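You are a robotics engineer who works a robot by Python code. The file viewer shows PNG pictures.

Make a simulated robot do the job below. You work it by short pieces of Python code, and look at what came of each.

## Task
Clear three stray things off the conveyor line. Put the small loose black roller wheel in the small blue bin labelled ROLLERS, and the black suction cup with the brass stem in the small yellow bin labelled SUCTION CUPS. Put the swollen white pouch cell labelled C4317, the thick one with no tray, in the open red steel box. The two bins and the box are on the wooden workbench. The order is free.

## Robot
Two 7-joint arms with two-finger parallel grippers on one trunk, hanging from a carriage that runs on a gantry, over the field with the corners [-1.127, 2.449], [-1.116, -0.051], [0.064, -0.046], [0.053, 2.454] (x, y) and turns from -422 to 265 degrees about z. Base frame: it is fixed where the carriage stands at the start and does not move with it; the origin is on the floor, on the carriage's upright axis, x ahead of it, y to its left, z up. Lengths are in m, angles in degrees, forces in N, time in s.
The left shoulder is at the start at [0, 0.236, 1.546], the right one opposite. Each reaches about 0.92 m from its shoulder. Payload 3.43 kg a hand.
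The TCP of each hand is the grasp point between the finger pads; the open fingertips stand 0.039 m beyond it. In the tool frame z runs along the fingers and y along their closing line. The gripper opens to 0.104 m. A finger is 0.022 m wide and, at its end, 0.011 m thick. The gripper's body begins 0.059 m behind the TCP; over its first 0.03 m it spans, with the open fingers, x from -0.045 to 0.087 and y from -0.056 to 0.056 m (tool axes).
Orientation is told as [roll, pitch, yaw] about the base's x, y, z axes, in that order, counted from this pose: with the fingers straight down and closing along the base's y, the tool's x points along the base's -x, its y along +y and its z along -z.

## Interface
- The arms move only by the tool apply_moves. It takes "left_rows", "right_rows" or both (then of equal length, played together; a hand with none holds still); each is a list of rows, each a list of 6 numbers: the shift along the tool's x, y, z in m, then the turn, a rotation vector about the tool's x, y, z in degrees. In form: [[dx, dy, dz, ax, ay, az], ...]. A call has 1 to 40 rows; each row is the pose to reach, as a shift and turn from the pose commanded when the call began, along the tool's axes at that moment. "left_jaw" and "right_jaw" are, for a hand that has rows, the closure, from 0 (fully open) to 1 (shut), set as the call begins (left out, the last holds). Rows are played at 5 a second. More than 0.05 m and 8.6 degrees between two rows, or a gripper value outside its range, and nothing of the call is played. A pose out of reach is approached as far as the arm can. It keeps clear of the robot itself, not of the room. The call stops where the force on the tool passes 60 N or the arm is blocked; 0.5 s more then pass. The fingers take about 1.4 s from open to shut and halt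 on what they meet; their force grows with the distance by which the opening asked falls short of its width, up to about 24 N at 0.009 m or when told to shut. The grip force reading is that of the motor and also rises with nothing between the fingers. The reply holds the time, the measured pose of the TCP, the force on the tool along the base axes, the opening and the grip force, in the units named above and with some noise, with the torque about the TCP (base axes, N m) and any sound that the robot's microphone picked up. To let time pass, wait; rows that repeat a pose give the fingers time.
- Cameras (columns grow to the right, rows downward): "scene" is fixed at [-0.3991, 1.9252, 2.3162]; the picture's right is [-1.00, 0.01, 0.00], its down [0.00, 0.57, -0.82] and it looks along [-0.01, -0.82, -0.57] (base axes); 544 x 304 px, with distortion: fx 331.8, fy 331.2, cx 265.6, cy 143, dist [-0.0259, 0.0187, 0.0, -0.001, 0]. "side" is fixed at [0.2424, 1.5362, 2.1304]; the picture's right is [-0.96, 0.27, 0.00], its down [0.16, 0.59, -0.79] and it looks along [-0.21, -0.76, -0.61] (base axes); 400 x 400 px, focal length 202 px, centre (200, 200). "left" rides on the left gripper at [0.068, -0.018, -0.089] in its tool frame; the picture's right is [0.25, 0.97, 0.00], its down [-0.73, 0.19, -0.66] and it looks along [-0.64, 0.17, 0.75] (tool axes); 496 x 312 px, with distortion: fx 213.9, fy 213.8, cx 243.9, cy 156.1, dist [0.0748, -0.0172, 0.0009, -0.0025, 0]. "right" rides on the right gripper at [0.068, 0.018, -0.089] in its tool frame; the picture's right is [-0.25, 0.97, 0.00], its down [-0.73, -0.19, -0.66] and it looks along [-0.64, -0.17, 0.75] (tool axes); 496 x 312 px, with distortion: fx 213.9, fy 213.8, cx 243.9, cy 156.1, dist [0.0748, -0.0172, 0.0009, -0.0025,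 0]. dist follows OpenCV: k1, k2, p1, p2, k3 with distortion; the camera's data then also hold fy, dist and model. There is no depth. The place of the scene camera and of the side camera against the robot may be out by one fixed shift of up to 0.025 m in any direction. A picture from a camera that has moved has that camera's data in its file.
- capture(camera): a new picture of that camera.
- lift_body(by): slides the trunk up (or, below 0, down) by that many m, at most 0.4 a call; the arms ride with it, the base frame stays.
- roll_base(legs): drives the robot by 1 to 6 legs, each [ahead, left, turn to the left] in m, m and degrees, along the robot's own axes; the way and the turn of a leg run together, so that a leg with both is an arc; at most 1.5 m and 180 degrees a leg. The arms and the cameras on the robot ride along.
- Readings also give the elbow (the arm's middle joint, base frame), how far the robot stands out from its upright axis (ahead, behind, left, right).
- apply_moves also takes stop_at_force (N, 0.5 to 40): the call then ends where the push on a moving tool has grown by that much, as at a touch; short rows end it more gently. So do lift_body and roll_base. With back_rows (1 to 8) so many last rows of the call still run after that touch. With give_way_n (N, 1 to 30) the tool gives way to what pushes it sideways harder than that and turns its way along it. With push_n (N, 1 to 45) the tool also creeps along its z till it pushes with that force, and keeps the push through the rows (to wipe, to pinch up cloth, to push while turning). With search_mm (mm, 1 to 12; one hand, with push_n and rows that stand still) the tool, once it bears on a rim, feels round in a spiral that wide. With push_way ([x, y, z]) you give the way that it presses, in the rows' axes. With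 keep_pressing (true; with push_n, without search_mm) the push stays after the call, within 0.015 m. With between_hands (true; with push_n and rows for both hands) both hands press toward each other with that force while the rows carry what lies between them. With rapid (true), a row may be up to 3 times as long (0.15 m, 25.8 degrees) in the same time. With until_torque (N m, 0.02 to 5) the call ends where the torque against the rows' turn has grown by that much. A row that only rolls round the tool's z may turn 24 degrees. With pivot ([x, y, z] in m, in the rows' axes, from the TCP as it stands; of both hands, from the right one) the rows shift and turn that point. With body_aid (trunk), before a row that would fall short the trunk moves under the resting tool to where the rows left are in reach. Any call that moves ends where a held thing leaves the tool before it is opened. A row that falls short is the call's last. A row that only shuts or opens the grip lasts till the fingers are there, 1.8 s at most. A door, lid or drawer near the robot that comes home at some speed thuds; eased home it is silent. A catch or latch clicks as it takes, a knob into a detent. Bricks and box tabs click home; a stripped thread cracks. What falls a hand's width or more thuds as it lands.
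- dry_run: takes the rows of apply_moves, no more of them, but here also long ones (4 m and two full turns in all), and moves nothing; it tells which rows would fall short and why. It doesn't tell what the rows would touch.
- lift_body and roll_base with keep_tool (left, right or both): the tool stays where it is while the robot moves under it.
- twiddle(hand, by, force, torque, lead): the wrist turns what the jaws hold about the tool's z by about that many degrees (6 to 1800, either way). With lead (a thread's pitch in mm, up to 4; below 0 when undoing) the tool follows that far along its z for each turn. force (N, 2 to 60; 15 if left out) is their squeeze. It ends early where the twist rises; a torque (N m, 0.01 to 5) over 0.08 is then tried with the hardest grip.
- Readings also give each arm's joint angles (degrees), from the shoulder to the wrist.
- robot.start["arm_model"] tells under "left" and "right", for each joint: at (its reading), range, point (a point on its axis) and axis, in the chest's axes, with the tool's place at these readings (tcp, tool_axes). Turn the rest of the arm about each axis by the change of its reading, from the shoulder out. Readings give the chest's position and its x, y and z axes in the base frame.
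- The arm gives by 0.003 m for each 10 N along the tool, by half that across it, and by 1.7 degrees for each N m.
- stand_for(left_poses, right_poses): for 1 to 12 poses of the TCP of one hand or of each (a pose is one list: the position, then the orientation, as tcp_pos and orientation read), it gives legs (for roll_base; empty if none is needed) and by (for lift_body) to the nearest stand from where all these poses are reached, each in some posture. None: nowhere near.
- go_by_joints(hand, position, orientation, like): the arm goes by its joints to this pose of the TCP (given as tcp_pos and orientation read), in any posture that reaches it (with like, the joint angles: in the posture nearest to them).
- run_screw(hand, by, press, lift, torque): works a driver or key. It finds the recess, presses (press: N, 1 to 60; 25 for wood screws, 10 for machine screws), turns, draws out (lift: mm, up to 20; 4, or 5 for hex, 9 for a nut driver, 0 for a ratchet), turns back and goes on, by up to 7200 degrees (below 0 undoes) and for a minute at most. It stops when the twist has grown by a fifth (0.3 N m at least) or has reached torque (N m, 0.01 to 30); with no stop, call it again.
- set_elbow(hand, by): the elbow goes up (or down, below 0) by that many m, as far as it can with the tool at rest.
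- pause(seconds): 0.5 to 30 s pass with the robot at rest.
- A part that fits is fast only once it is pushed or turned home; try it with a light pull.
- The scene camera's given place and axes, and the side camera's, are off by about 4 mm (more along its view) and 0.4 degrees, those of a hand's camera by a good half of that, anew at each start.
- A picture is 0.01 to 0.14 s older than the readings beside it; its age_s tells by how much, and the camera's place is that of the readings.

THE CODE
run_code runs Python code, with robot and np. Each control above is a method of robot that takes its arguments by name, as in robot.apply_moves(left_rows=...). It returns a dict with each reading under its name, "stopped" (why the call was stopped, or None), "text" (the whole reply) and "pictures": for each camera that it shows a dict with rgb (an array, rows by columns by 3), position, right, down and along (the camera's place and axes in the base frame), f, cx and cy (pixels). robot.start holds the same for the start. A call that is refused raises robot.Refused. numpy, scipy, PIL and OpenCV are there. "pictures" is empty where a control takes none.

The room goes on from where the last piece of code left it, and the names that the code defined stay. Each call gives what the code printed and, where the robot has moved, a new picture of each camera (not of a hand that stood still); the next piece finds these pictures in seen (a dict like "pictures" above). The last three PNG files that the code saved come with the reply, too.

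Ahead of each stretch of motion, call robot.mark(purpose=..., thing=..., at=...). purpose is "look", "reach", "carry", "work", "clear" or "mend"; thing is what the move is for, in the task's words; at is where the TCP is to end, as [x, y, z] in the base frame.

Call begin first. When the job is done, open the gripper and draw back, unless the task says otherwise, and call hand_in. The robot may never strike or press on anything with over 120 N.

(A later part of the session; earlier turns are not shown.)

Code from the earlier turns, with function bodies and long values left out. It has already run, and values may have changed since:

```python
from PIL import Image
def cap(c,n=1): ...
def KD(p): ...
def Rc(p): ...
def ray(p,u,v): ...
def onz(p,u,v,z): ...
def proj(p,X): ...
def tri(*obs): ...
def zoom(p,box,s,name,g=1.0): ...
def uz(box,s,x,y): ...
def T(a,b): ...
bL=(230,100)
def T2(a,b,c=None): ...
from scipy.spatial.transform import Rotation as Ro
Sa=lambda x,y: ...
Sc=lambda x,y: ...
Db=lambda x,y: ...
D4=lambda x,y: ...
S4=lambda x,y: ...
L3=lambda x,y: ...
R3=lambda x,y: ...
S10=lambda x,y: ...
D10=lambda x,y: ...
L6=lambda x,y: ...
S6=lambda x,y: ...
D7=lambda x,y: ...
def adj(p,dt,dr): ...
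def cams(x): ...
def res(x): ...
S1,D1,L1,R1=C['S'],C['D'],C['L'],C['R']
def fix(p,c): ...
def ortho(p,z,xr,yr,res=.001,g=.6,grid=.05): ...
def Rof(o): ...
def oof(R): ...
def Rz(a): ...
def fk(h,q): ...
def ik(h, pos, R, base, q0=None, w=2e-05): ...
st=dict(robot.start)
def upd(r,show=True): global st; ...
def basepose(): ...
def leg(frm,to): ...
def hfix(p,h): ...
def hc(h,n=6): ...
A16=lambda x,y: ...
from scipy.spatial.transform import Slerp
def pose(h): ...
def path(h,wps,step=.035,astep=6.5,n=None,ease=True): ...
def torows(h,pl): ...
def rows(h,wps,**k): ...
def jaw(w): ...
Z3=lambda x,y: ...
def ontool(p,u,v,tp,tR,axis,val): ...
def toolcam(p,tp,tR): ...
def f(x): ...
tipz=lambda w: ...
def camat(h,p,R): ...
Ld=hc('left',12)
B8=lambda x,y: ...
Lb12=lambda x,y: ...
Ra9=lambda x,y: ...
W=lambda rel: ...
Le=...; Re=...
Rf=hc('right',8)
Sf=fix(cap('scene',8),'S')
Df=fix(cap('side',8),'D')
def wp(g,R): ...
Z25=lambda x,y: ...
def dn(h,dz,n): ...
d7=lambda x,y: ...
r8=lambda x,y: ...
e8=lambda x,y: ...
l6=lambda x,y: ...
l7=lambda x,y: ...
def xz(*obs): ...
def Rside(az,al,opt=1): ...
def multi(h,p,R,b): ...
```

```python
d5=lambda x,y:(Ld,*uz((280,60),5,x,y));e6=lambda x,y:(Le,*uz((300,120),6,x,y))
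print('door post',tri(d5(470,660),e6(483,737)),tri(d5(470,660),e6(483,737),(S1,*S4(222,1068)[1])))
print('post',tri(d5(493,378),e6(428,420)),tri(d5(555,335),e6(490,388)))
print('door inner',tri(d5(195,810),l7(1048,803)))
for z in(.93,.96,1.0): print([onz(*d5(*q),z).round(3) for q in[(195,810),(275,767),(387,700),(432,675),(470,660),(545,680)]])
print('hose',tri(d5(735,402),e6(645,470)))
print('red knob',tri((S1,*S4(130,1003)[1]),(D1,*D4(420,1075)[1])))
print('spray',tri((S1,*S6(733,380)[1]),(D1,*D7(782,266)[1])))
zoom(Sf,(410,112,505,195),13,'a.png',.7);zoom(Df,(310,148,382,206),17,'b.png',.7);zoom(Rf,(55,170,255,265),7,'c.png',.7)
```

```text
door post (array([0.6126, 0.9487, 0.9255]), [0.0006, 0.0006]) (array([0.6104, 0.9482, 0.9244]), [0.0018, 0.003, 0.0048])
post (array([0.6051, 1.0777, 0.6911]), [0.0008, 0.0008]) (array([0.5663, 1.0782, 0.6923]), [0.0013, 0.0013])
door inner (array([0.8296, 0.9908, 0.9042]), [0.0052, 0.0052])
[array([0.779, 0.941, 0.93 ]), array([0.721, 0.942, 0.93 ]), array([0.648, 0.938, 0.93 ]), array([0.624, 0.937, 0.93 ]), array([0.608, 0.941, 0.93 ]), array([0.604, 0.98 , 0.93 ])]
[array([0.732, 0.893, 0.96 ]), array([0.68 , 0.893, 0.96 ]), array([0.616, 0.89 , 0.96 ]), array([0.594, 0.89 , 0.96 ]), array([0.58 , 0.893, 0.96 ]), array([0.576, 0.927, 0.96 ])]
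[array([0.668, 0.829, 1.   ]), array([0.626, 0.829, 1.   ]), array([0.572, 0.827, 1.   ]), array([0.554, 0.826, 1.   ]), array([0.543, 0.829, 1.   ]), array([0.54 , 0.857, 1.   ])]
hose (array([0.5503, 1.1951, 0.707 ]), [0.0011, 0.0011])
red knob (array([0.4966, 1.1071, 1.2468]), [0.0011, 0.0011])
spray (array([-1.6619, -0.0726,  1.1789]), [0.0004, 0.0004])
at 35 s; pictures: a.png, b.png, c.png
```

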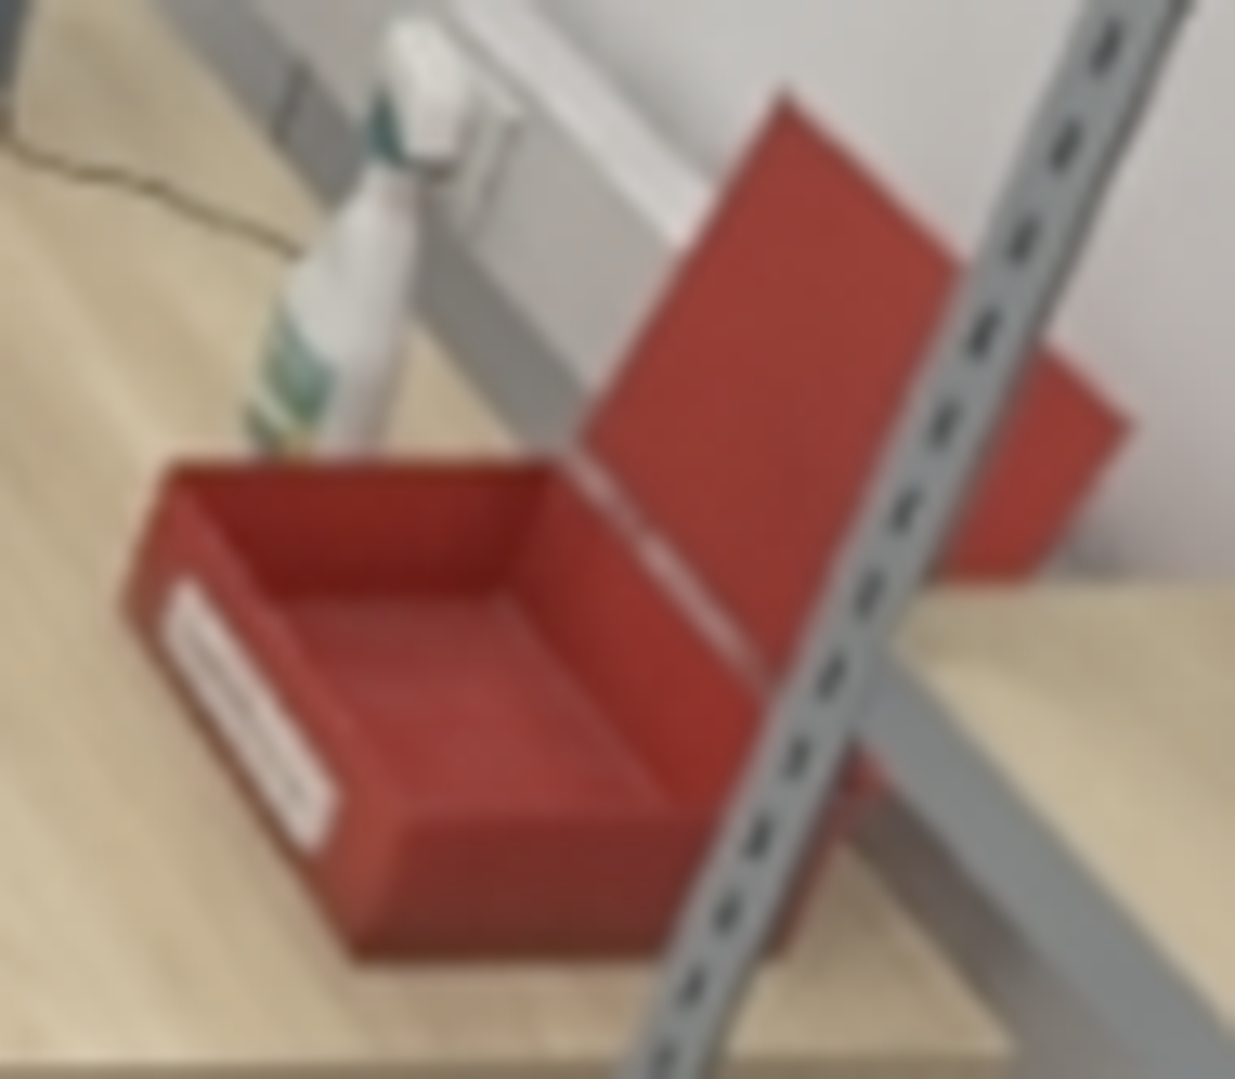

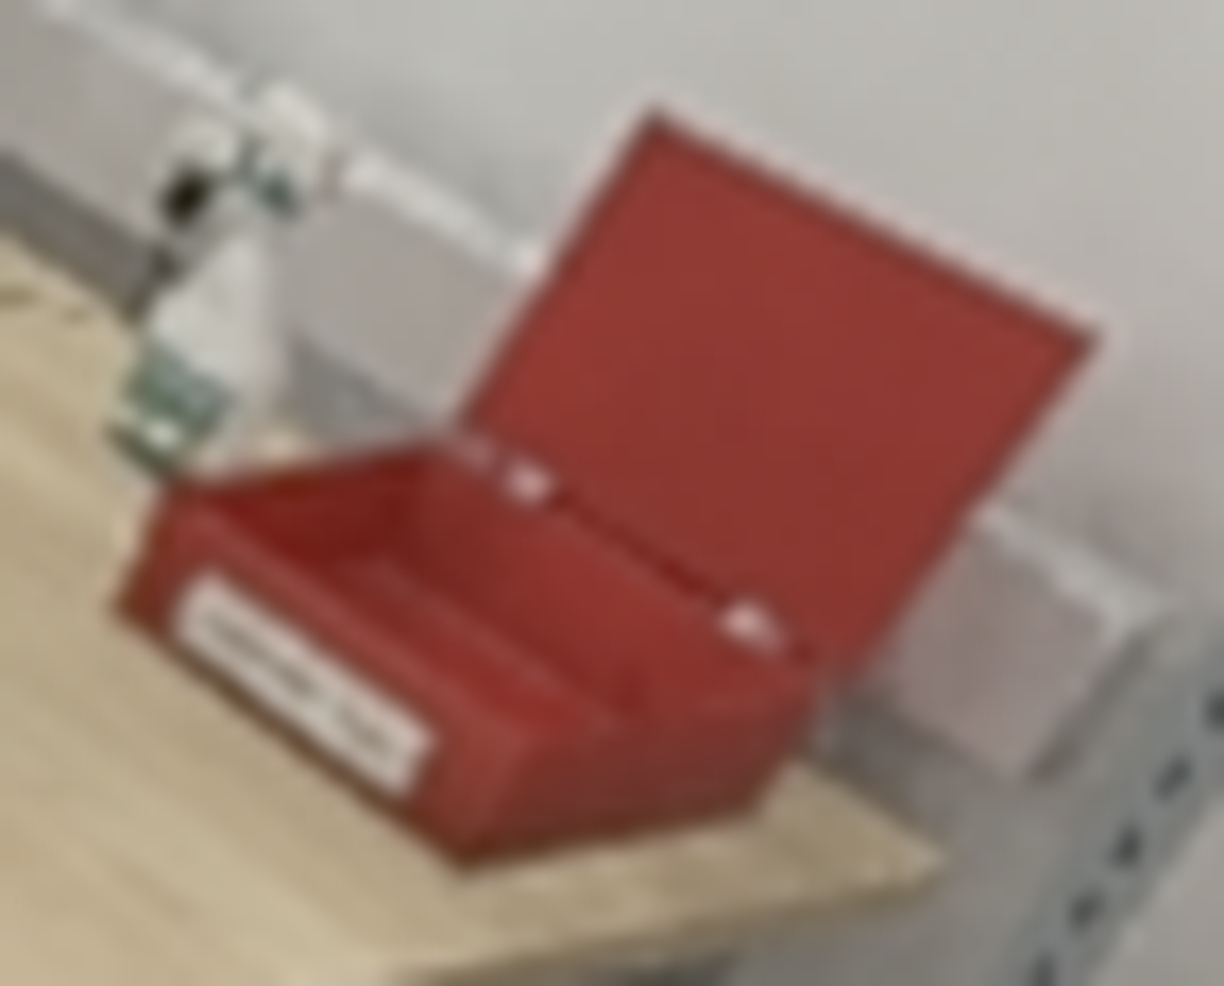

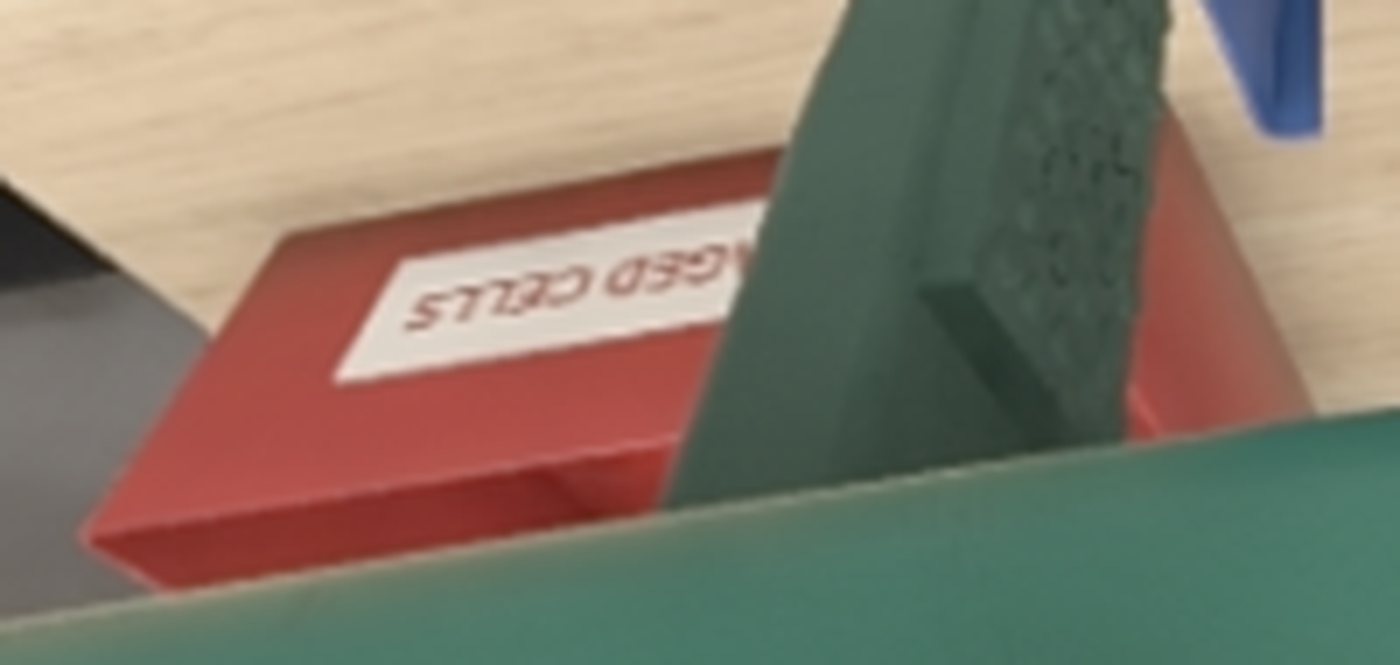

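```python
box=np.array([[-1.51,.10,.99],[-1.51,.385,.99],[-1.725,.385,.99],[-1.725,.10,.99],[-1.51,.10,.9],[-1.51,.385,.9]])
for p,o in(([-1.28,.0,1.14],[0,-17,168]),([-1.28,.0,1.15],[0,-15,172]),([-1.28,.0,1.15],[-10,-15,172]),([-1.28,.0,1.15],[-5,-15,165])):
    print(proj(camat('right',np.array(p),Rof(o)),box).round().tolist(),ik('right',p,Rof(o),basepose(),st['right_joint angles'])[:2])
BP=np.array([.05,.84,55,1.3945]);q=[50,10,30,60,65,118,145]
for p,al in(([.52,.58,1.06],22),([.75,.585,.98],17),([.75,.58,.93],14),([.75,.50,.93],14),([.75,.50,1.05],20),([.5,.50,1.1],25)):
    q,e,pts=ik('right',p,Rside(-90,al),BP,q);print(p,q,e,pts[3:6].tolist())
```

```text
[[244.0, 157.0], [132.0, 193.0], [191.0, 215.0], [279.0, 193.0], [240.0, 121.0], [139.0, 159.0]] (array([-14.9,  -5.7,  55.6,  75.4, 110.1, 145.7, 155.9]), 0.0)
[[235.0, 158.0], [117.0, 192.0], [178.0, 218.0], [268.0, 198.0], [233.0, 123.0], [128.0, 158.0]] (array([-14. ,  -6.6,  61.1,  70.8, 110.8, 147.7, 150.4]), 0.0)
[[255.0, 152.0], [145.0, 170.0], [198.0, 201.0], [285.0, 194.0], [258.0, 116.0], [157.0, 140.0]] (array([-17.5,  -6.7,  70.6,  56.4,  99.3, 150.2, 149.2]), 0.0)
[[261.0, 154.0], [156.0, 186.0], [211.0, 211.0], [298.0, 194.0], [260.0, 119.0], [165.0, 155.0]] (array([-16.2,  -6.3,  67.6,  60.7, 102.2, 150.7, 155.2]), 0.0)
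[0.52, 0.58, 1.06] [ 40.  -42.3  35.6 107.1  57.8 137.6 123.6] 0.0 [[0.156, 0.681, 1.11], [0.277, 0.714, 1.095], [0.52, 0.779, 1.14]]
[0.75, 0.585, 0.98] [ 45.4  11.7  16.2  57.4  66.5 120.9 145.9] 0.0 [[0.383, 0.728, 1.111], [0.498, 0.748, 1.064], [0.75, 0.79, 1.043]]
[0.75, 0.58, 0.93] [ 45.7  18.4   9.3  47.4  66.8 117.  157.6] 0.0 [[0.401, 0.731, 1.115], [0.506, 0.748, 1.048], [0.75, 0.788, 0.982]]
[0.75, 0.5, 0.93] [ 54.6  16.6   9.4  49.8  70.5 105.3 160.7] 0.0 [[0.394, 0.706, 1.111], [0.502, 0.706, 1.045], [0.75, 0.708, 0.982]]
[0.75, 0.5, 1.05] [ 55.4   6.2  22.8  68.7  72.9 112.8 135.8] 0.0 [[0.372, 0.704, 1.111], [0.496, 0.703, 1.089], [0.75, 0.702, 1.123]]
[0.5, 0.5, 1.1] [ 57.3 -41.3  26.3 123.4  74.8 117.8 122.6] 0.0 [[0.131, 0.709, 1.107], [0.257, 0.704, 1.11], [0.5, 0.694, 1.191]]
at 35 s; pictures: none, as the robot has not moved
```

```python
b=basepose();W=lambda rel:Rz(b[2])@np.array(rel)+[b[0],b[1],0]
pL,RL=pose('left');pR,RR=pose('right')
rl=rows('left',[(pL+[.008,0,.06],RL),(pL+[.03,0,.14],RL),(W([.50,.23,1.13]),[0,-15,b[2]-8])],step=.036)
rr=rows('right',[(pR+[.005,0,.06],RR),(pR+[.02,0,.135],RR),([-1.285,-.01,1.15],[-5,-15,171])],n=len(rl))
d=robot.dry_run(left_rows=rl,right_rows=rr)['text'];print(len(rl),d)
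if d.startswith('every'):
    robot.mark(purpose='clear',thing='roller wheel and suction cup',at=[-1.285,-.01,1.15])
    r=upd(robot.apply_moves(left_rows=rl,right_rows=rr))
    Lh=hc('left',6);Rh=hc('right',8)
    zoom(Lh,None,3,'a.png',.7);zoom(Rh,(90,80,330,250),6,'b.png',.7)
```

```text
10 every row is in reach
stopped: None clock 37.8 base [-0.7553, -0.0301, -167.1] chest [-0.7585, -0.0279, 1.3945]
left [-1.1941, -0.3639, 1.1307] [-0.2, -15.4, -175.4] F [0.0, 0.6, -1.7] M [0.0, -0.06, 0.0] w 0.039 g 0.0 q [0.5, -6.8, 50.5, 83.0, 124.5, 145.5, 114.3]
right [-1.2855, -0.0106, 1.1491] [-5.1, -15.1, 171.2] F [-0.4, 0.6, 0.4] M [-0.02, 0.01, 0.03] w 0.0494 g 0.0 q [-16.7, 1.4, 52.6, 71.3, 98.2, 156.0, 144.5]
{"left joints allow a turn about the tool's z of": [300.0, -70.0], "right joints allow a turn about the tool's z of": [30.0, -340.0]}
at 38 s; pictures: scene, right, left, side, a.png, b.png
```

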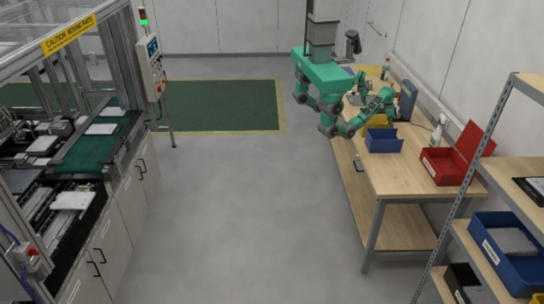

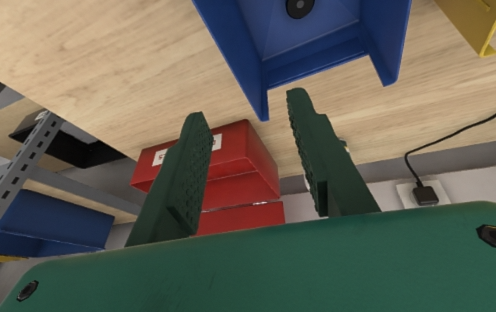

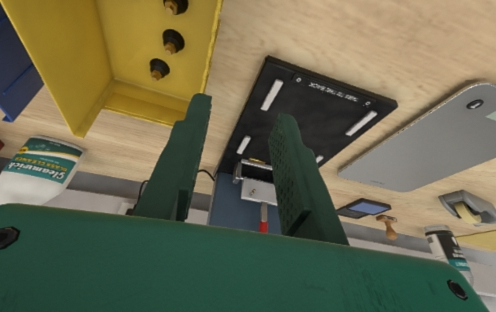

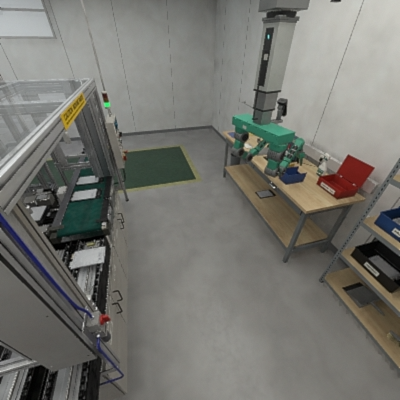

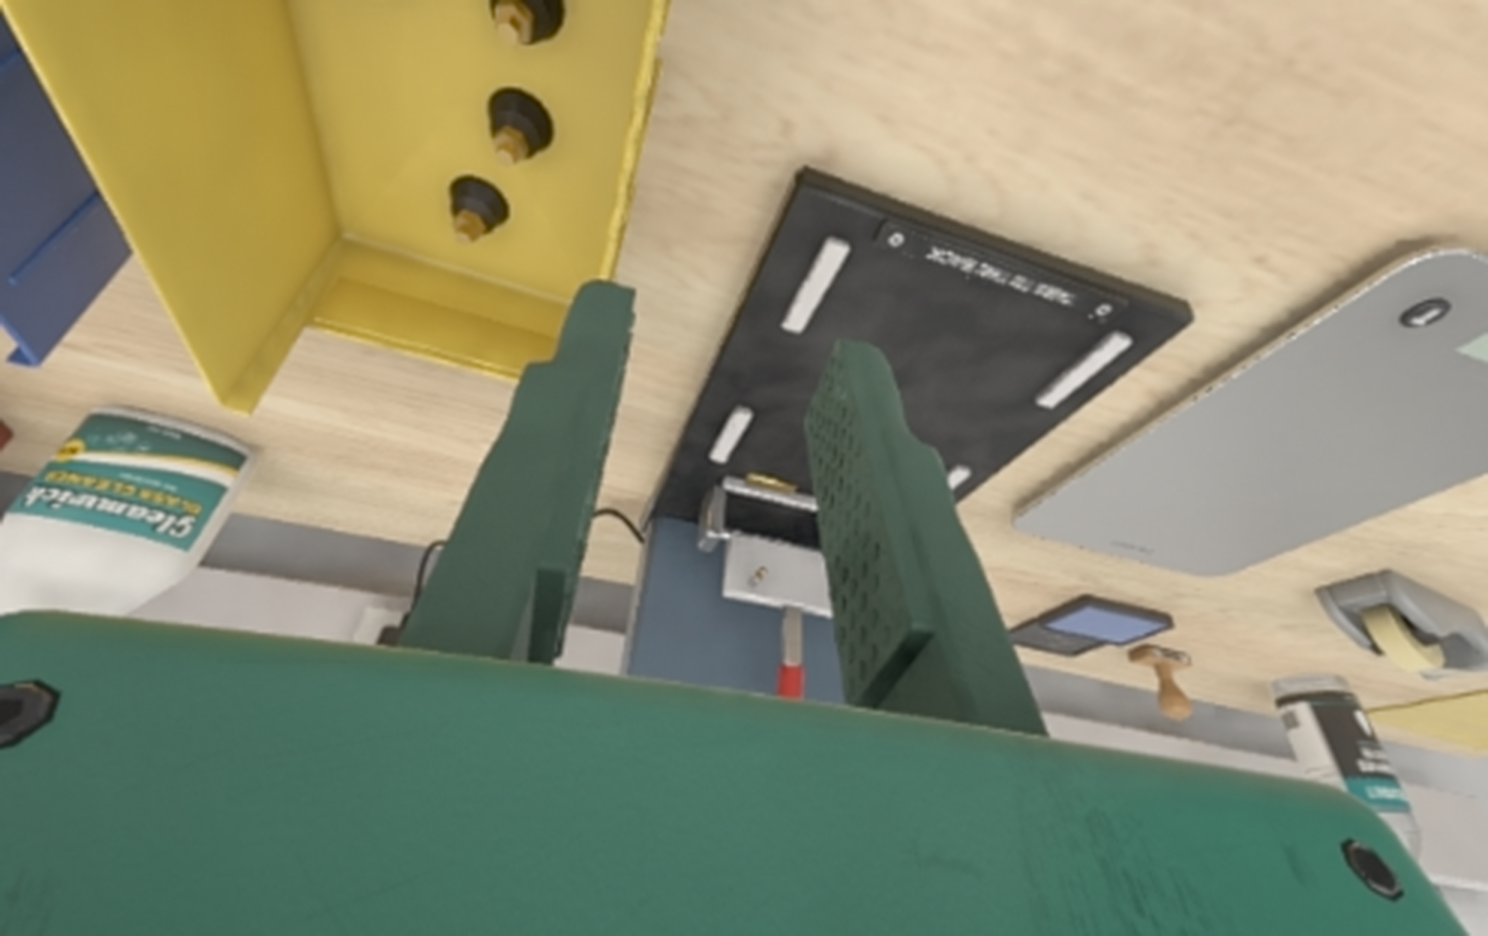

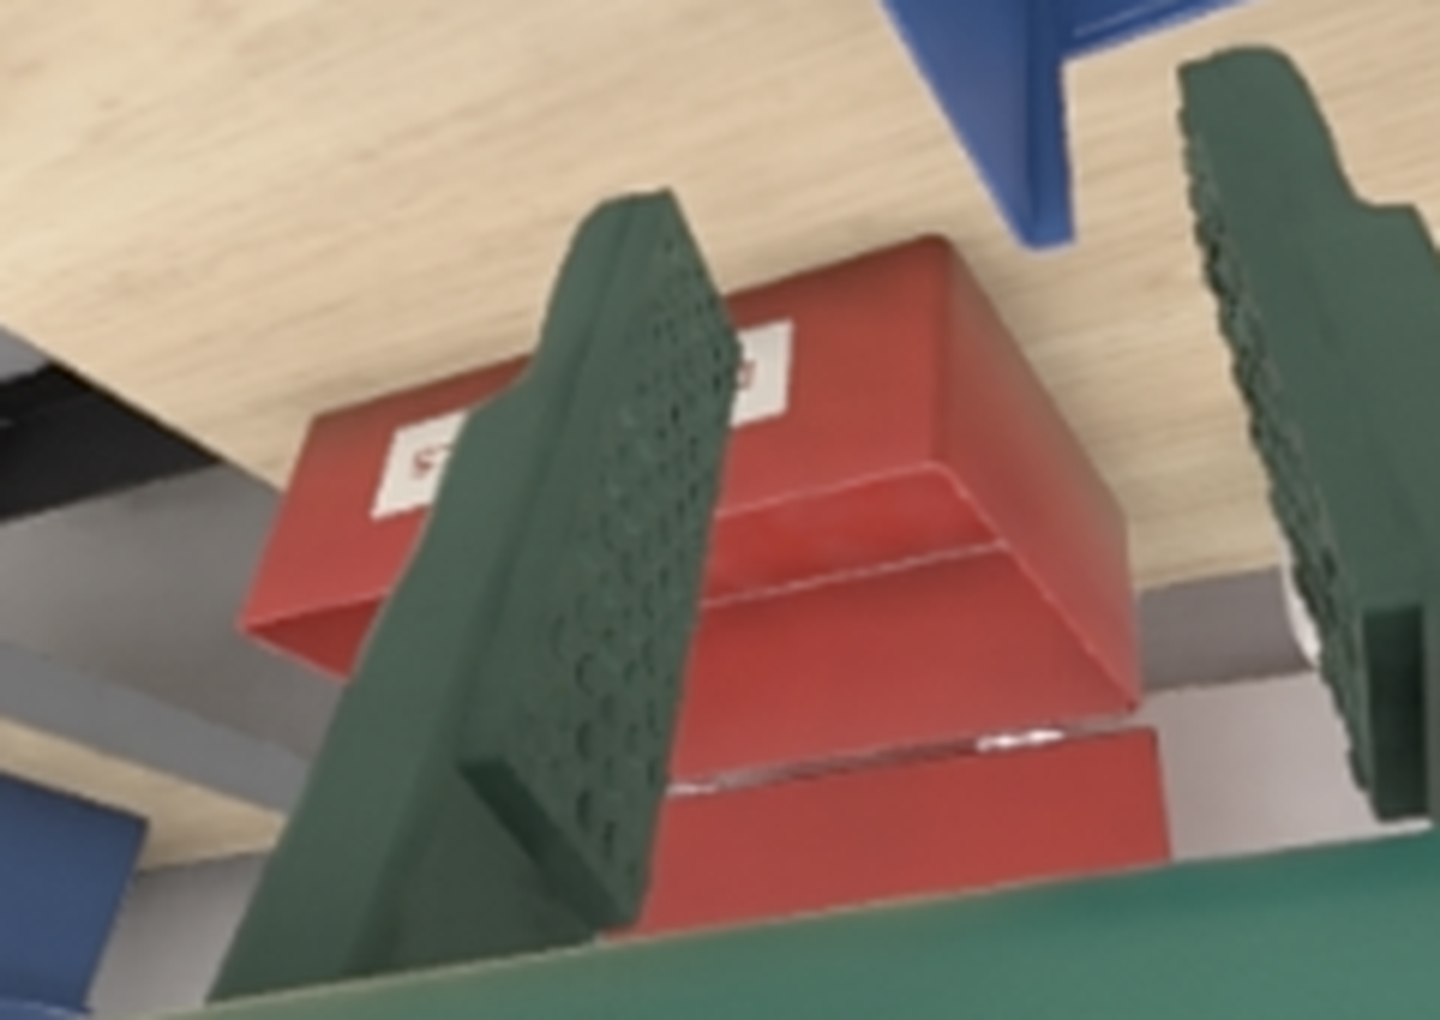

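```python
h6=lambda x,y:(Rh,*uz((90,80),6,x,y));s13=lambda x,y:(Sf,*uz((410,112),13,x,y));f7=lambda x,y:(Rf,*uz((55,170),7,x,y))
print('bottom',[onz(*h6(*q),.901).round(3) for q in[(940,230),(315,417),(1127,510)]],onz(*f7(283,238),.901))
for z in(.99,1.0):
    print('rim',[onz(*h6(*q),z).round(3) for q in[(937,462),(240,628),(1142,708),(680,783)]],onz(*f7(80,537),z))
    print('  S',[onz(*s13(*q),z).round(3) for q in[(170,463),(405,820),(560,460)]])
print('floor back line',[onz(*h6(*q),.903).round(3) for q in[(1005,543),(705,605)]])
print('S bottom',[onz(*s13(*q),.901).round(3) for q in[(120,610),(355,965),(785,960),(503,597)]])
def relto(p,R,bfrom,bto):
    A=Rz(bto[2]-bfrom[2]);return A@(np.array(p)-[bfrom[0],bfrom[1],0])+[bto[0],bto[1],0],A@R
pre=relto([.52,.57,1.08],Rside(-90,24),BP,basepose());print(pre[0],oof(pre[1]))
pR,RR=pose('right');mid=Slerp([0,1],Ro.from_matrix([RR,pre[1]]))(.5).as_matrix()
pl=path('right',[([-1.21,.28,1.125],mid),pre],step=.045,astep=7.5)
q=st['right_joint angles']
for p,R in pl[::2]+pl[-1:]:
    q,e,pts=ik('right',p,R,basepose(),q);print(p.round(3),q,e,pts[3])
print(len(pl),robot.dry_run(right_rows=torows('right',pl))['text'])
def simdrive(b0,legs,n=12):
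    b=np.array(b0[:3],float);out=[b.copy()]
    for a,l,t in legs:
        for i in range(n):
            b[:2]+=Rz(b[2]+t/n/2)[:2,:2]@[a/n,l/n];b[2]+=t/n;out.append(b.copy())
    return out
b0=basepose();b0[2]%=360;m_=[-.36,.40,122]
legs=[leg(b0,m_),leg(m_,BP)];print(legs)
pts={'rt':pre[0],'rw':pre[0]-.2145*pre[1][:,2],'lt':pose('left')[0]}
for b in simdrive(b0,legs,6): print(b.round(2),{k:relto(v,np.eye(3),b0,b)[0][:2].round(2).tolist() for k,v in pts.items()})
```

```text
bottom [array([-1.508,  0.09 ,  0.901]), array([-1.511,  0.382,  0.901]), array([-1.718,  0.085,  0.901])] [-1.5122  0.3849  0.901 ]
rim [array([-1.519,  0.094,  0.99 ]), array([-1.525,  0.402,  0.99 ]), array([-1.742,  0.091,  0.99 ]), array([-1.752,  0.344,  0.99 ])] [-1.5251  0.4033  0.99  ]
  S [array([-1.516,  0.075,  0.99 ]), array([-1.51 ,  0.373,  0.99 ]), array([-1.727,  0.077,  0.99 ])]
rim [array([-1.505,  0.088,  1.   ]), array([-1.51 ,  0.382,  1.   ]), array([-1.718,  0.085,  1.   ]), array([-1.727,  0.326,  1.   ])] [-1.5096  0.3825  1.    ]
  S [array([-1.508,  0.089,  1.   ]), array([-1.501,  0.385,  1.   ]), array([-1.717,  0.091,  1.   ])]
floor back line [array([-1.722,  0.149,  0.903]), array([-1.725,  0.324,  0.903])]
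S bottom [array([-1.507,  0.088,  0.901]), array([-1.51 ,  0.377,  0.901]), array([-1.723,  0.377,  0.901]), array([-1.722,  0.08 ,  0.901])]
[-0.9262  0.4875  1.08  ] [-66.    0.  137.9]
[-1.285  0.014  1.148] [-14.6  -1.6  57.2  68.8  94.7 158.7 140.6] 0.0 [-0.944  0.133  1.173]
[-1.272  0.108  1.142] [ -6.8 -14.9  77.6  56.   86.8 162.  132.2] 0.0 [-0.923  0.162  1.198]
[-1.248  0.194  1.135] [  0.4 -26.   91.8  47.1  80.5 162.  127.5] 0.0 [-0.901  0.182  1.217]
[-1.216  0.267  1.127] [  6.8 -33.   93.   49.9  72.4 162.  122.1] 0.0067 [-0.882  0.195  1.211]
[-1.176  0.33   1.118] [ 13.1 -39.6  93.   53.6  64.9 162.  117.5] 0.0059 [-0.86   0.202  1.204]
[-1.116  0.388  1.107] [ 20.  -49.4  93.   59.9  59.8 159.5 116.1] 0.0 [-0.827  0.204  1.198]
[-1.039  0.438  1.096] [ 28.3 -58.5  85.6  73.5  61.3 149.1 121.4] 0.0 [-0.781  0.194  1.183]
[-0.95   0.479  1.083] [ 39.2 -63.5  72.5  88.   64.7 134.9 129.6] 0.0 [-0.737  0.166  1.169]
[-0.926  0.488  1.08 ] [ 42.5 -63.9  68.4  91.5  65.8 130.7 132. ] 0.0 [-0.729  0.155  1.165]
16 right hand would fall short: row 8 (row 8: joint 3, 6 at its end (1 is at the shoulder); short by 0.011 m and 2.0 degrees; another posture of the arm reaches the last pose; with body_aid the robot looks for a place from which the rows are in reach)
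[[-0.21755481846965555, -0.5845967131643792, -70.9], [0.4773163335043111, -0.4219766218809807, -67.0]]
[ -0.76  -0.03 192.9 ] {'rt': [-0.93, 0.49], 'rw': [-1.06, 0.34], 'lt': [-1.19, -0.36]}
[ -0.73   0.07 181.08] {'rt': [-0.79, 0.61], 'rw': [-0.95, 0.5], 'lt': [-1.23, -0.17]}
[ -0.69   0.17 169.27] {'rt': [-0.64, 0.71], 'rw': [-0.82, 0.63], 'lt': [-1.22, 0.03]}
[ -0.63   0.25 157.45] {'rt': [-0.47, 0.77], 'rw': [-0.66, 0.73], 'lt': [-1.18, 0.23]}
[ -0.55   0.32 145.63] {'rt': [-0.28, 0.79], 'rw': [-0.48, 0.79], 'lt': [-1.09, 0.41]}
[ -0.46   0.37 133.82] {'rt': [-0.1, 0.78], 'rw': [-0.29, 0.82], 'lt': [-0.97, 0.57]}
[ -0.36   0.4  122.  ] {'rt': [0.07, 0.73], 'rw': [-0.11, 0.8], 'lt': [-0.82, 0.7]}
[ -0.33   0.5  110.83] {'rt': [0.16, 0.74], 'rw': [-0.01, 0.85], 'lt': [-0.72, 0.89]}
[-0.28  0.6  99.67] {'rt': [0.24, 0.74], 'rw': [0.1, 0.88], 'lt': [-0.6, 1.05]}
[-0.22  0.68 88.5 ] {'rt': [0.32, 0.72], 'rw': [0.21, 0.88], 'lt': [-0.44, 1.19]}
[-0.14  0.75 77.33] {'rt': [0.4, 0.68], 'rw': [0.32, 0.86], 'lt': [-0.26, 1.29]}
[-0.05  0.81 66.17] {'rt': [0.46, 0.63], 'rw': [0.43, 0.83], 'lt': [-0.06, 1.36]}
[ 0.05  0.84 55.  ] {'rt': [0.52, 0.57], 'rw': [0.52, 0.77], 'lt': [0.15, 1.38]}
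at 38 s; pictures: scene, side
```

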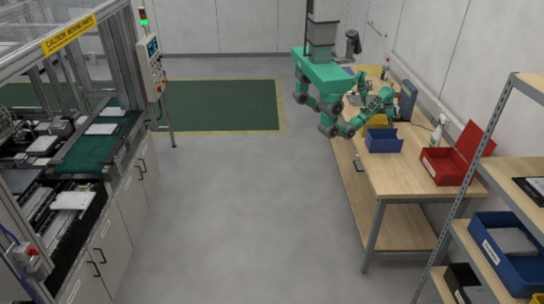

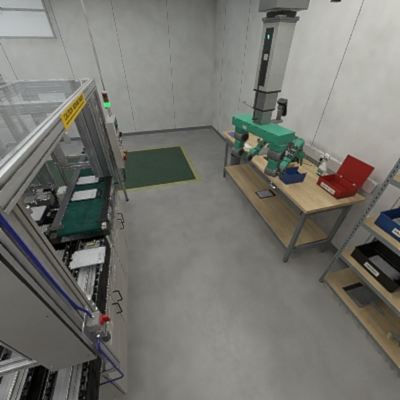

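```python
def jwps(h,q1,b,q0=None,k=8):
    q0=np.array(st[h+'_joint angles'] if q0 is None else q0);B=Rz(b[2]);c=np.array([b[0],b[1],b[3]]);o=[]
    for t in np.linspace(0,1,k+1)[1:]:
        p,R,_=fk(h,q0+(q1-q0)*t);o.append((B@p+c,Ro.from_matrix(B@R).as_matrix()))
    return o
pre=relto([.54,.57,1.08],Rside(-90,22),BP,basepose())
q1,e,_=ik('right',*pre,basepose(),[42,-45,50,90,65,131,130]);print(q1,e)
w=jwps('right',q1,basepose());w[-1]=pre
print([x[0].round(2).tolist() for x in w])
rr=rows('right',w,step=.045,astep=7.5);d=robot.dry_run(right_rows=rr)['text'];print(len(rr),d)
if d.startswith('every'):
    robot.mark(purpose='reach',thing='swollen white pouch cell C4317',at=[.75,.52,.93])
    r=upd(robot.apply_moves(right_rows=rr,right_jaw=0))
    if r['stopped'] is None:
        b0=basepose();b0[2]%=360
        r=upd(robot.roll_base(legs=[leg(b0,m_),leg(m_,BP)]))
        Ri=hc('right',10);zoom(Ri,None,3,'a.png',.55)
```

```text
[ 42.8 -49.3  53.4  96.1  61.4 132.8 126. ] 0.0
[[-1.29, 0.08, 1.12], [-1.28, 0.18, 1.1], [-1.25, 0.26, 1.08], [-1.2, 0.34, 1.07], [-1.15, 0.4, 1.06], [-1.08, 0.45, 1.06], [-1.01, 0.48, 1.07], [-0.94, 0.5, 1.08]]
17 every row is in reach
stopped: None clock 41.8 base [-0.7553, -0.0301, -167.1] chest [-0.7567, -0.0285, 1.3992]
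left [-1.1941, -0.3642, 1.1302] [-0.1, -15.2, -175.3] F [0.1, -0.4, -0.2] M [0.0, -0.03, 0.01] w 0.039 g 0.1 q [0.5, -6.8, 49.8, 83.2, 125.0, 144.7, 114.9]
right [-0.9423, 0.4995, 1.0805] [-67.8, 0.0, 138.2] F [0.6, 0.0, 0.2] M [-0.01, 0.0, -0.02] w 0.1035 g 0.1 q [42.4, -45.7, 47.7, 99.2, 60.5, 133.8, 124.4]
{"right joints allow a turn about the tool's z of": [50.0, -300.0]}
stopped: None clock 48.5 base [0.0548, 0.8226, 53.6] chest [0.0575, 0.8238, 1.398]
left [0.1685, 1.3629, 1.1312] [-0.1, -15.2, 45.2] F [0.0, -0.1, -0.6] M [0.03, 0.03, 0.0] w 0.039 g 0.0 q [0.5, -6.8, 49.8, 83.2, 125.0, 144.7, 114.9]
right [0.5422, 0.5437, 1.083] [-67.9, 0.0, -1.2] F [0.7, -0.4, 0.9] M [-0.02, 0.03, -0.04] w 0.1035 g 0.0 q [42.4, -45.6, 47.7, 99.2, 60.5, 133.8, 124.4]
{'cut short': 'leg 1, 2'}
at 49 s; pictures: scene, right, left, side, a.png
```

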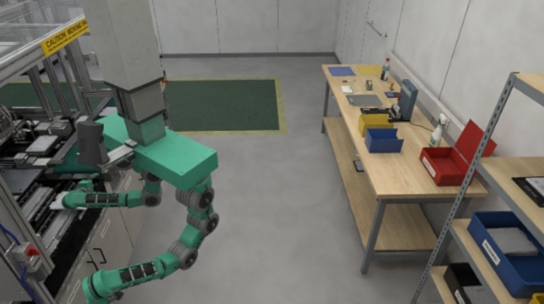

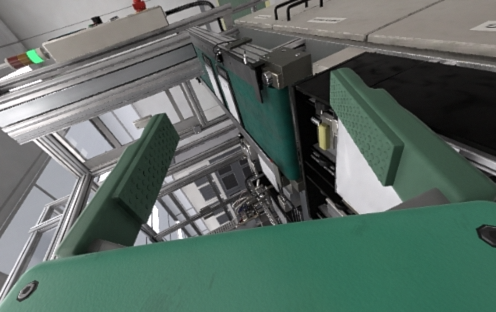

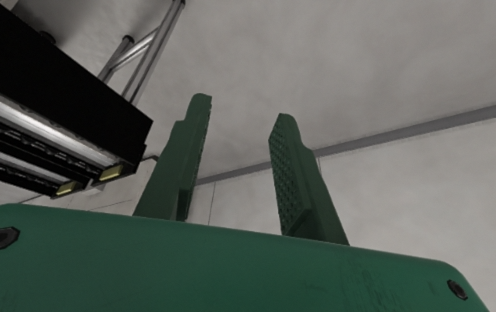

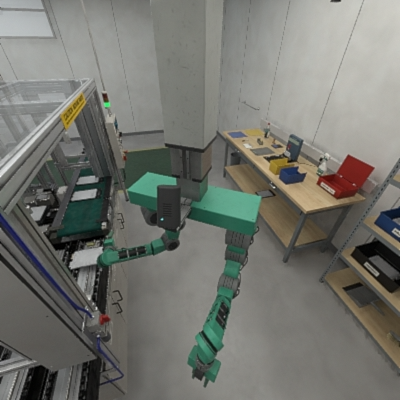

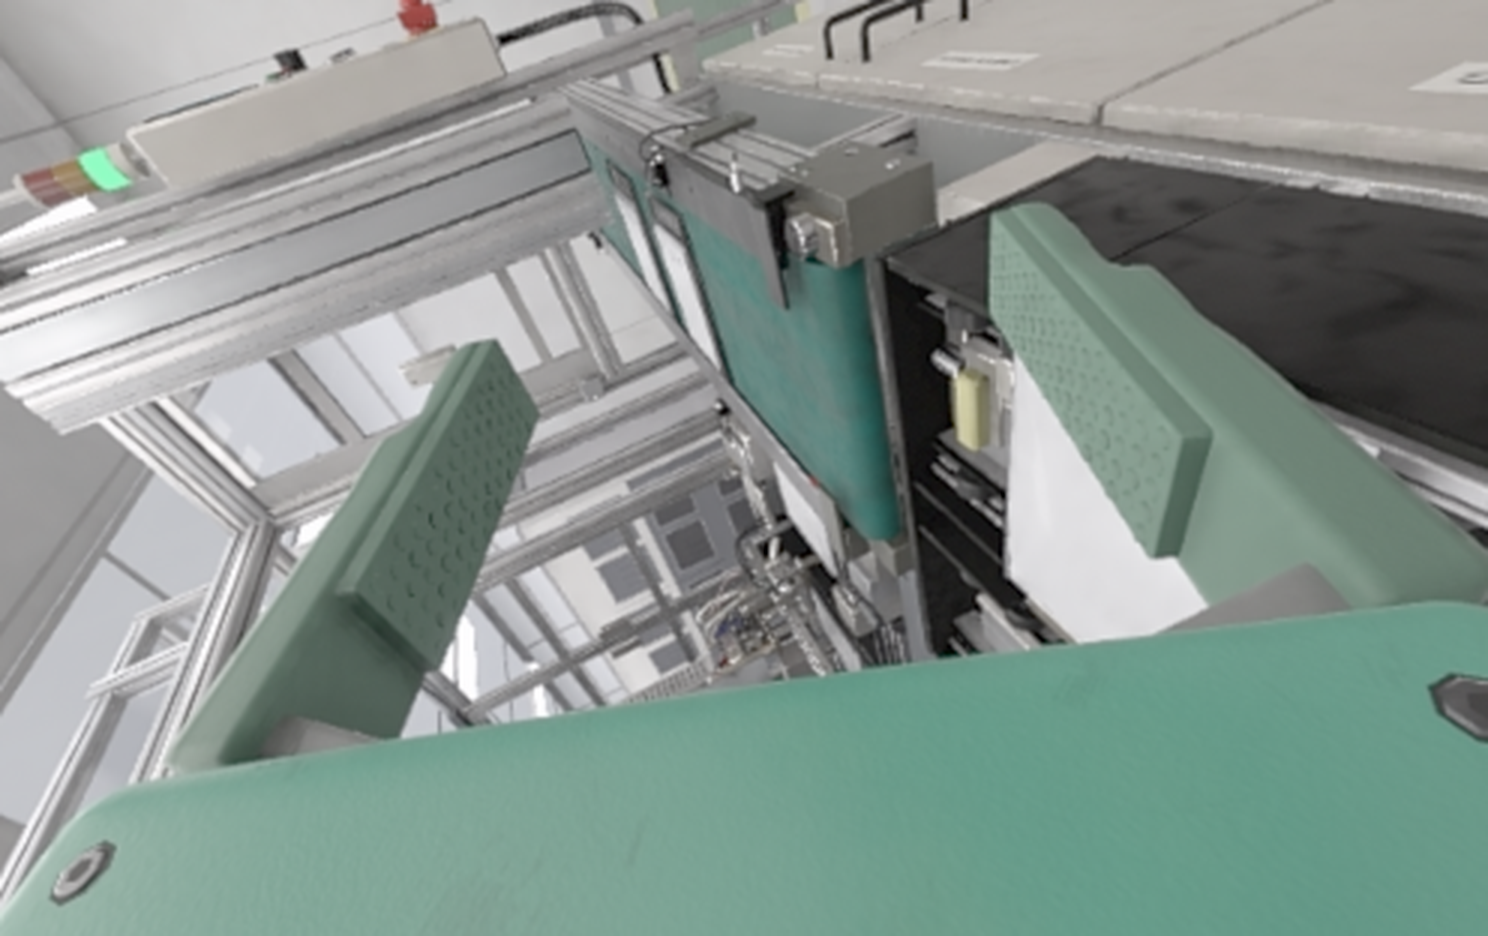

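```python
tp,tR=pose('right')
for q in[(995,212),(1020,205),(1048,207),(1075,232),(1110,262),(1150,268),(1200,315),(1350,435),(1488,555),(1185,437),(1212,434)]: print(q,ontool(Ri,*Z3(*q),tp,tR,0,.011))
for q in[(497,340),(465,345),(440,375),(420,420),(385,440),(365,470),(165,760),(340,597)]: print(q,ontool(Ri,*Z3(*q),tp,tR,0,.011))
print((proj(Ri,[[.854,.389,.9075],[.791,.3162,.8874],[.7926,.3321,.8844],[.6477,.091,.8632]])+.5)*3)
q=st['right_joint angles']
for p,al in(([.75,.595,.96],16),([.75,.58,.935],14),([.75,.51,.935],14),([.75,.50,.93],20),([.75,.50,1.05],25)):
    q,e,pts=ik('right',p,Rside(-90,al),basepose(),q);print(p,q,e,pts[3:6].tolist())
Dg=fix(cap('side',8),'D');Sg=fix(cap('scene',8),'S');zoom(Dg,(60,225,170,295),12,'a.png',.7);zoom(Sg,(40,165,170,235),10,'b.png',.7)
```

```text
(995, 212) [0.011  0.0556 0.0384]
(1020, 205) [0.011  0.0601 0.0386]
(1048, 207) [0.011  0.0637 0.0347]
(1075, 232) [0.011  0.0639 0.0227]
(1110, 262) [0.011  0.0643 0.0103]
(1150, 268) [0.011  0.0679 0.0059]
(1200, 315) [ 0.011   0.0676 -0.0084]
(1350, 435) [ 0.011   0.0683 -0.0341]
(1488, 555) [ 0.011   0.068  -0.0499]
(1185, 437) [ 0.011   0.0555 -0.0303]
(1212, 434) [ 0.011   0.058  -0.0306]
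(497, 340) [ 0.011  -0.0481  0.0361]
(465, 345) [ 0.011  -0.0559  0.0373]
(440, 375) [ 0.011  -0.0577  0.026 ]
(420, 420) [ 0.011  -0.0557  0.0101]
(385, 440) [ 0.011  -0.0608  0.0057]
(365, 470) [ 0.011  -0.0608 -0.0025]
(165, 760) [ 0.011  -0.061  -0.0516]
(340, 597) [ 0.011  -0.0504 -0.0315]
[[996.5151 571.7626]
 [950.5662 438.0104]
 [968.4632 448.9118]
 [804.7398 168.3048]]
[0.75, 0.595, 0.96] [ 40.5  12.3  19.8  47.7  65.3 123.7 150.6] 0.0 [[0.396, 0.718, 1.123], [0.505, 0.744, 1.065], [0.75, 0.801, 1.019]]
[0.75, 0.58, 0.935] [ 41.9  15.9  15.5  43.   65.8 120.  157.1] 0.0 [[0.405, 0.716, 1.124], [0.508, 0.738, 1.056], [0.75, 0.788, 0.987]]
[0.75, 0.51, 0.935] [ 49.7  13.2  16.   46.2  69.1 109.8 159.6] 0.0 [[0.396, 0.694, 1.118], [0.503, 0.701, 1.051], [0.75, 0.718, 0.987]]
[0.75, 0.5, 0.93] [ 51.6  11.   17.8  49.7  76.1 106.6 157.7] 0.0 [[0.389, 0.689, 1.116], [0.499, 0.693, 1.055], [0.75, 0.702, 1.003]]
[0.75, 0.5, 1.05] [ 52.4   1.6  31.7  65.2  75.8 116.3 134. ] 0.0 [[0.372, 0.686, 1.122], [0.497, 0.689, 1.103], [0.75, 0.694, 1.141]]
at 49 s; pictures: a.png, b.png
```

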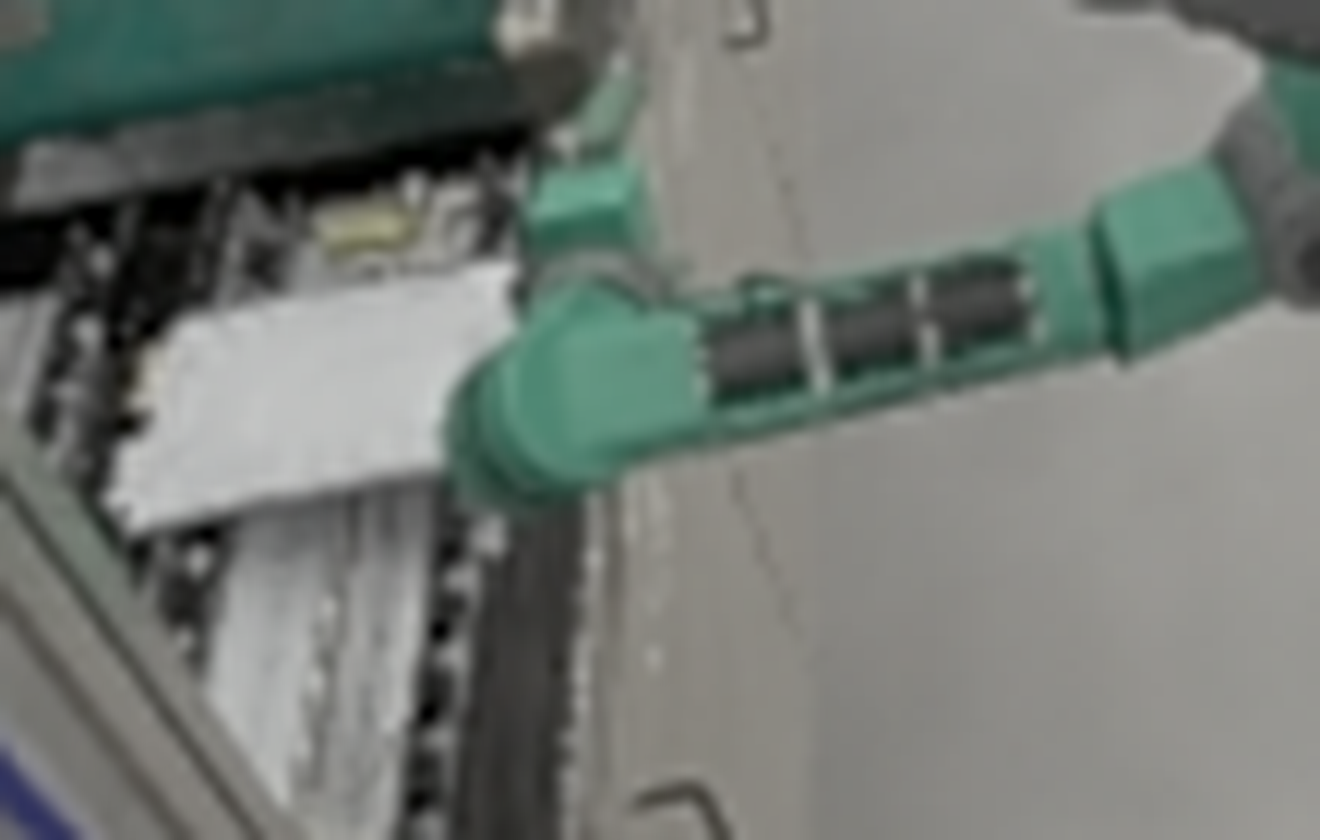

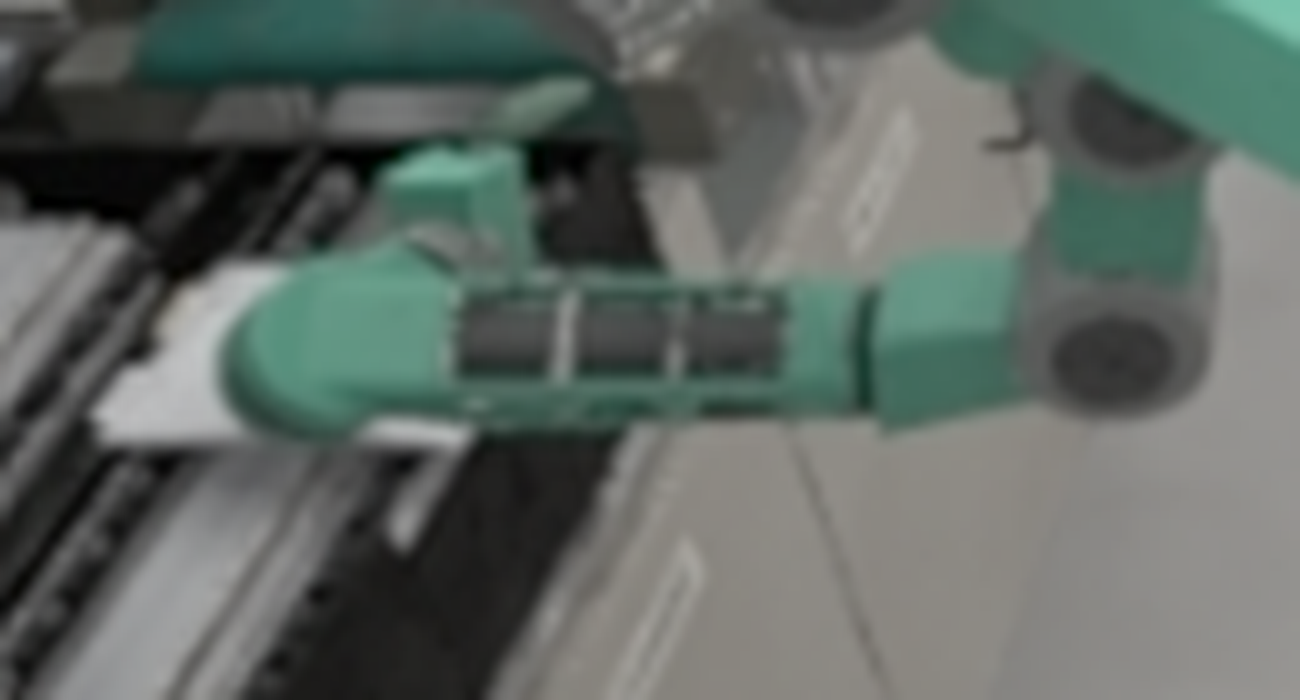

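```python
Rk=Rside(-90,14)
rr=rows('right',[([.66,.578,1.052],Rside(-90,18)),([.738,.589,1.008],Rside(-90,15)),([.752,.589,.957],Rk)],step=.03)
d=robot.dry_run(right_rows=rr)['text'];print(len(rr),d)
if d.startswith('every'):
    robot.mark(purpose='reach',thing='swollen white pouch cell C4317',at=[.752,.515,.935])
    r=upd(robot.apply_moves(right_rows=rr))
    Rj=hc('right',12);zoom(Rj,None,3,'a.png',.55);zoom(Rj,(260,10,450,220),6,'b.png',.6)
```

```text
10 every row is in reach
stopped: None clock 51.0 base [0.0552, 0.8227, 53.6] chest [0.0573, 0.8238, 1.398]
left [0.1682, 1.3629, 1.1311] [-0.1, -15.2, 45.2] F [0.6, 0.2, -0.5] M [-0.01, 0.02, 0.0] w 0.039 g 0.0 q [0.5, -6.8, 49.8, 83.2, 125.1, 144.7, 114.9]
right [0.7529, 0.5892, 0.9579] [-76.1, 0.0, -0.2] F [0.0, 0.8, 0.2] M [0.01, 0.0, 0.01] w 0.1035 g 0.1 q [40.8, 13.2, 21.4, 42.3, 64.0, 122.9, 153.3]
{"right joints allow a turn about the tool's z of": [20.0, -340.0]}
at 51 s; pictures: scene, right, side, a.png, b.png
```

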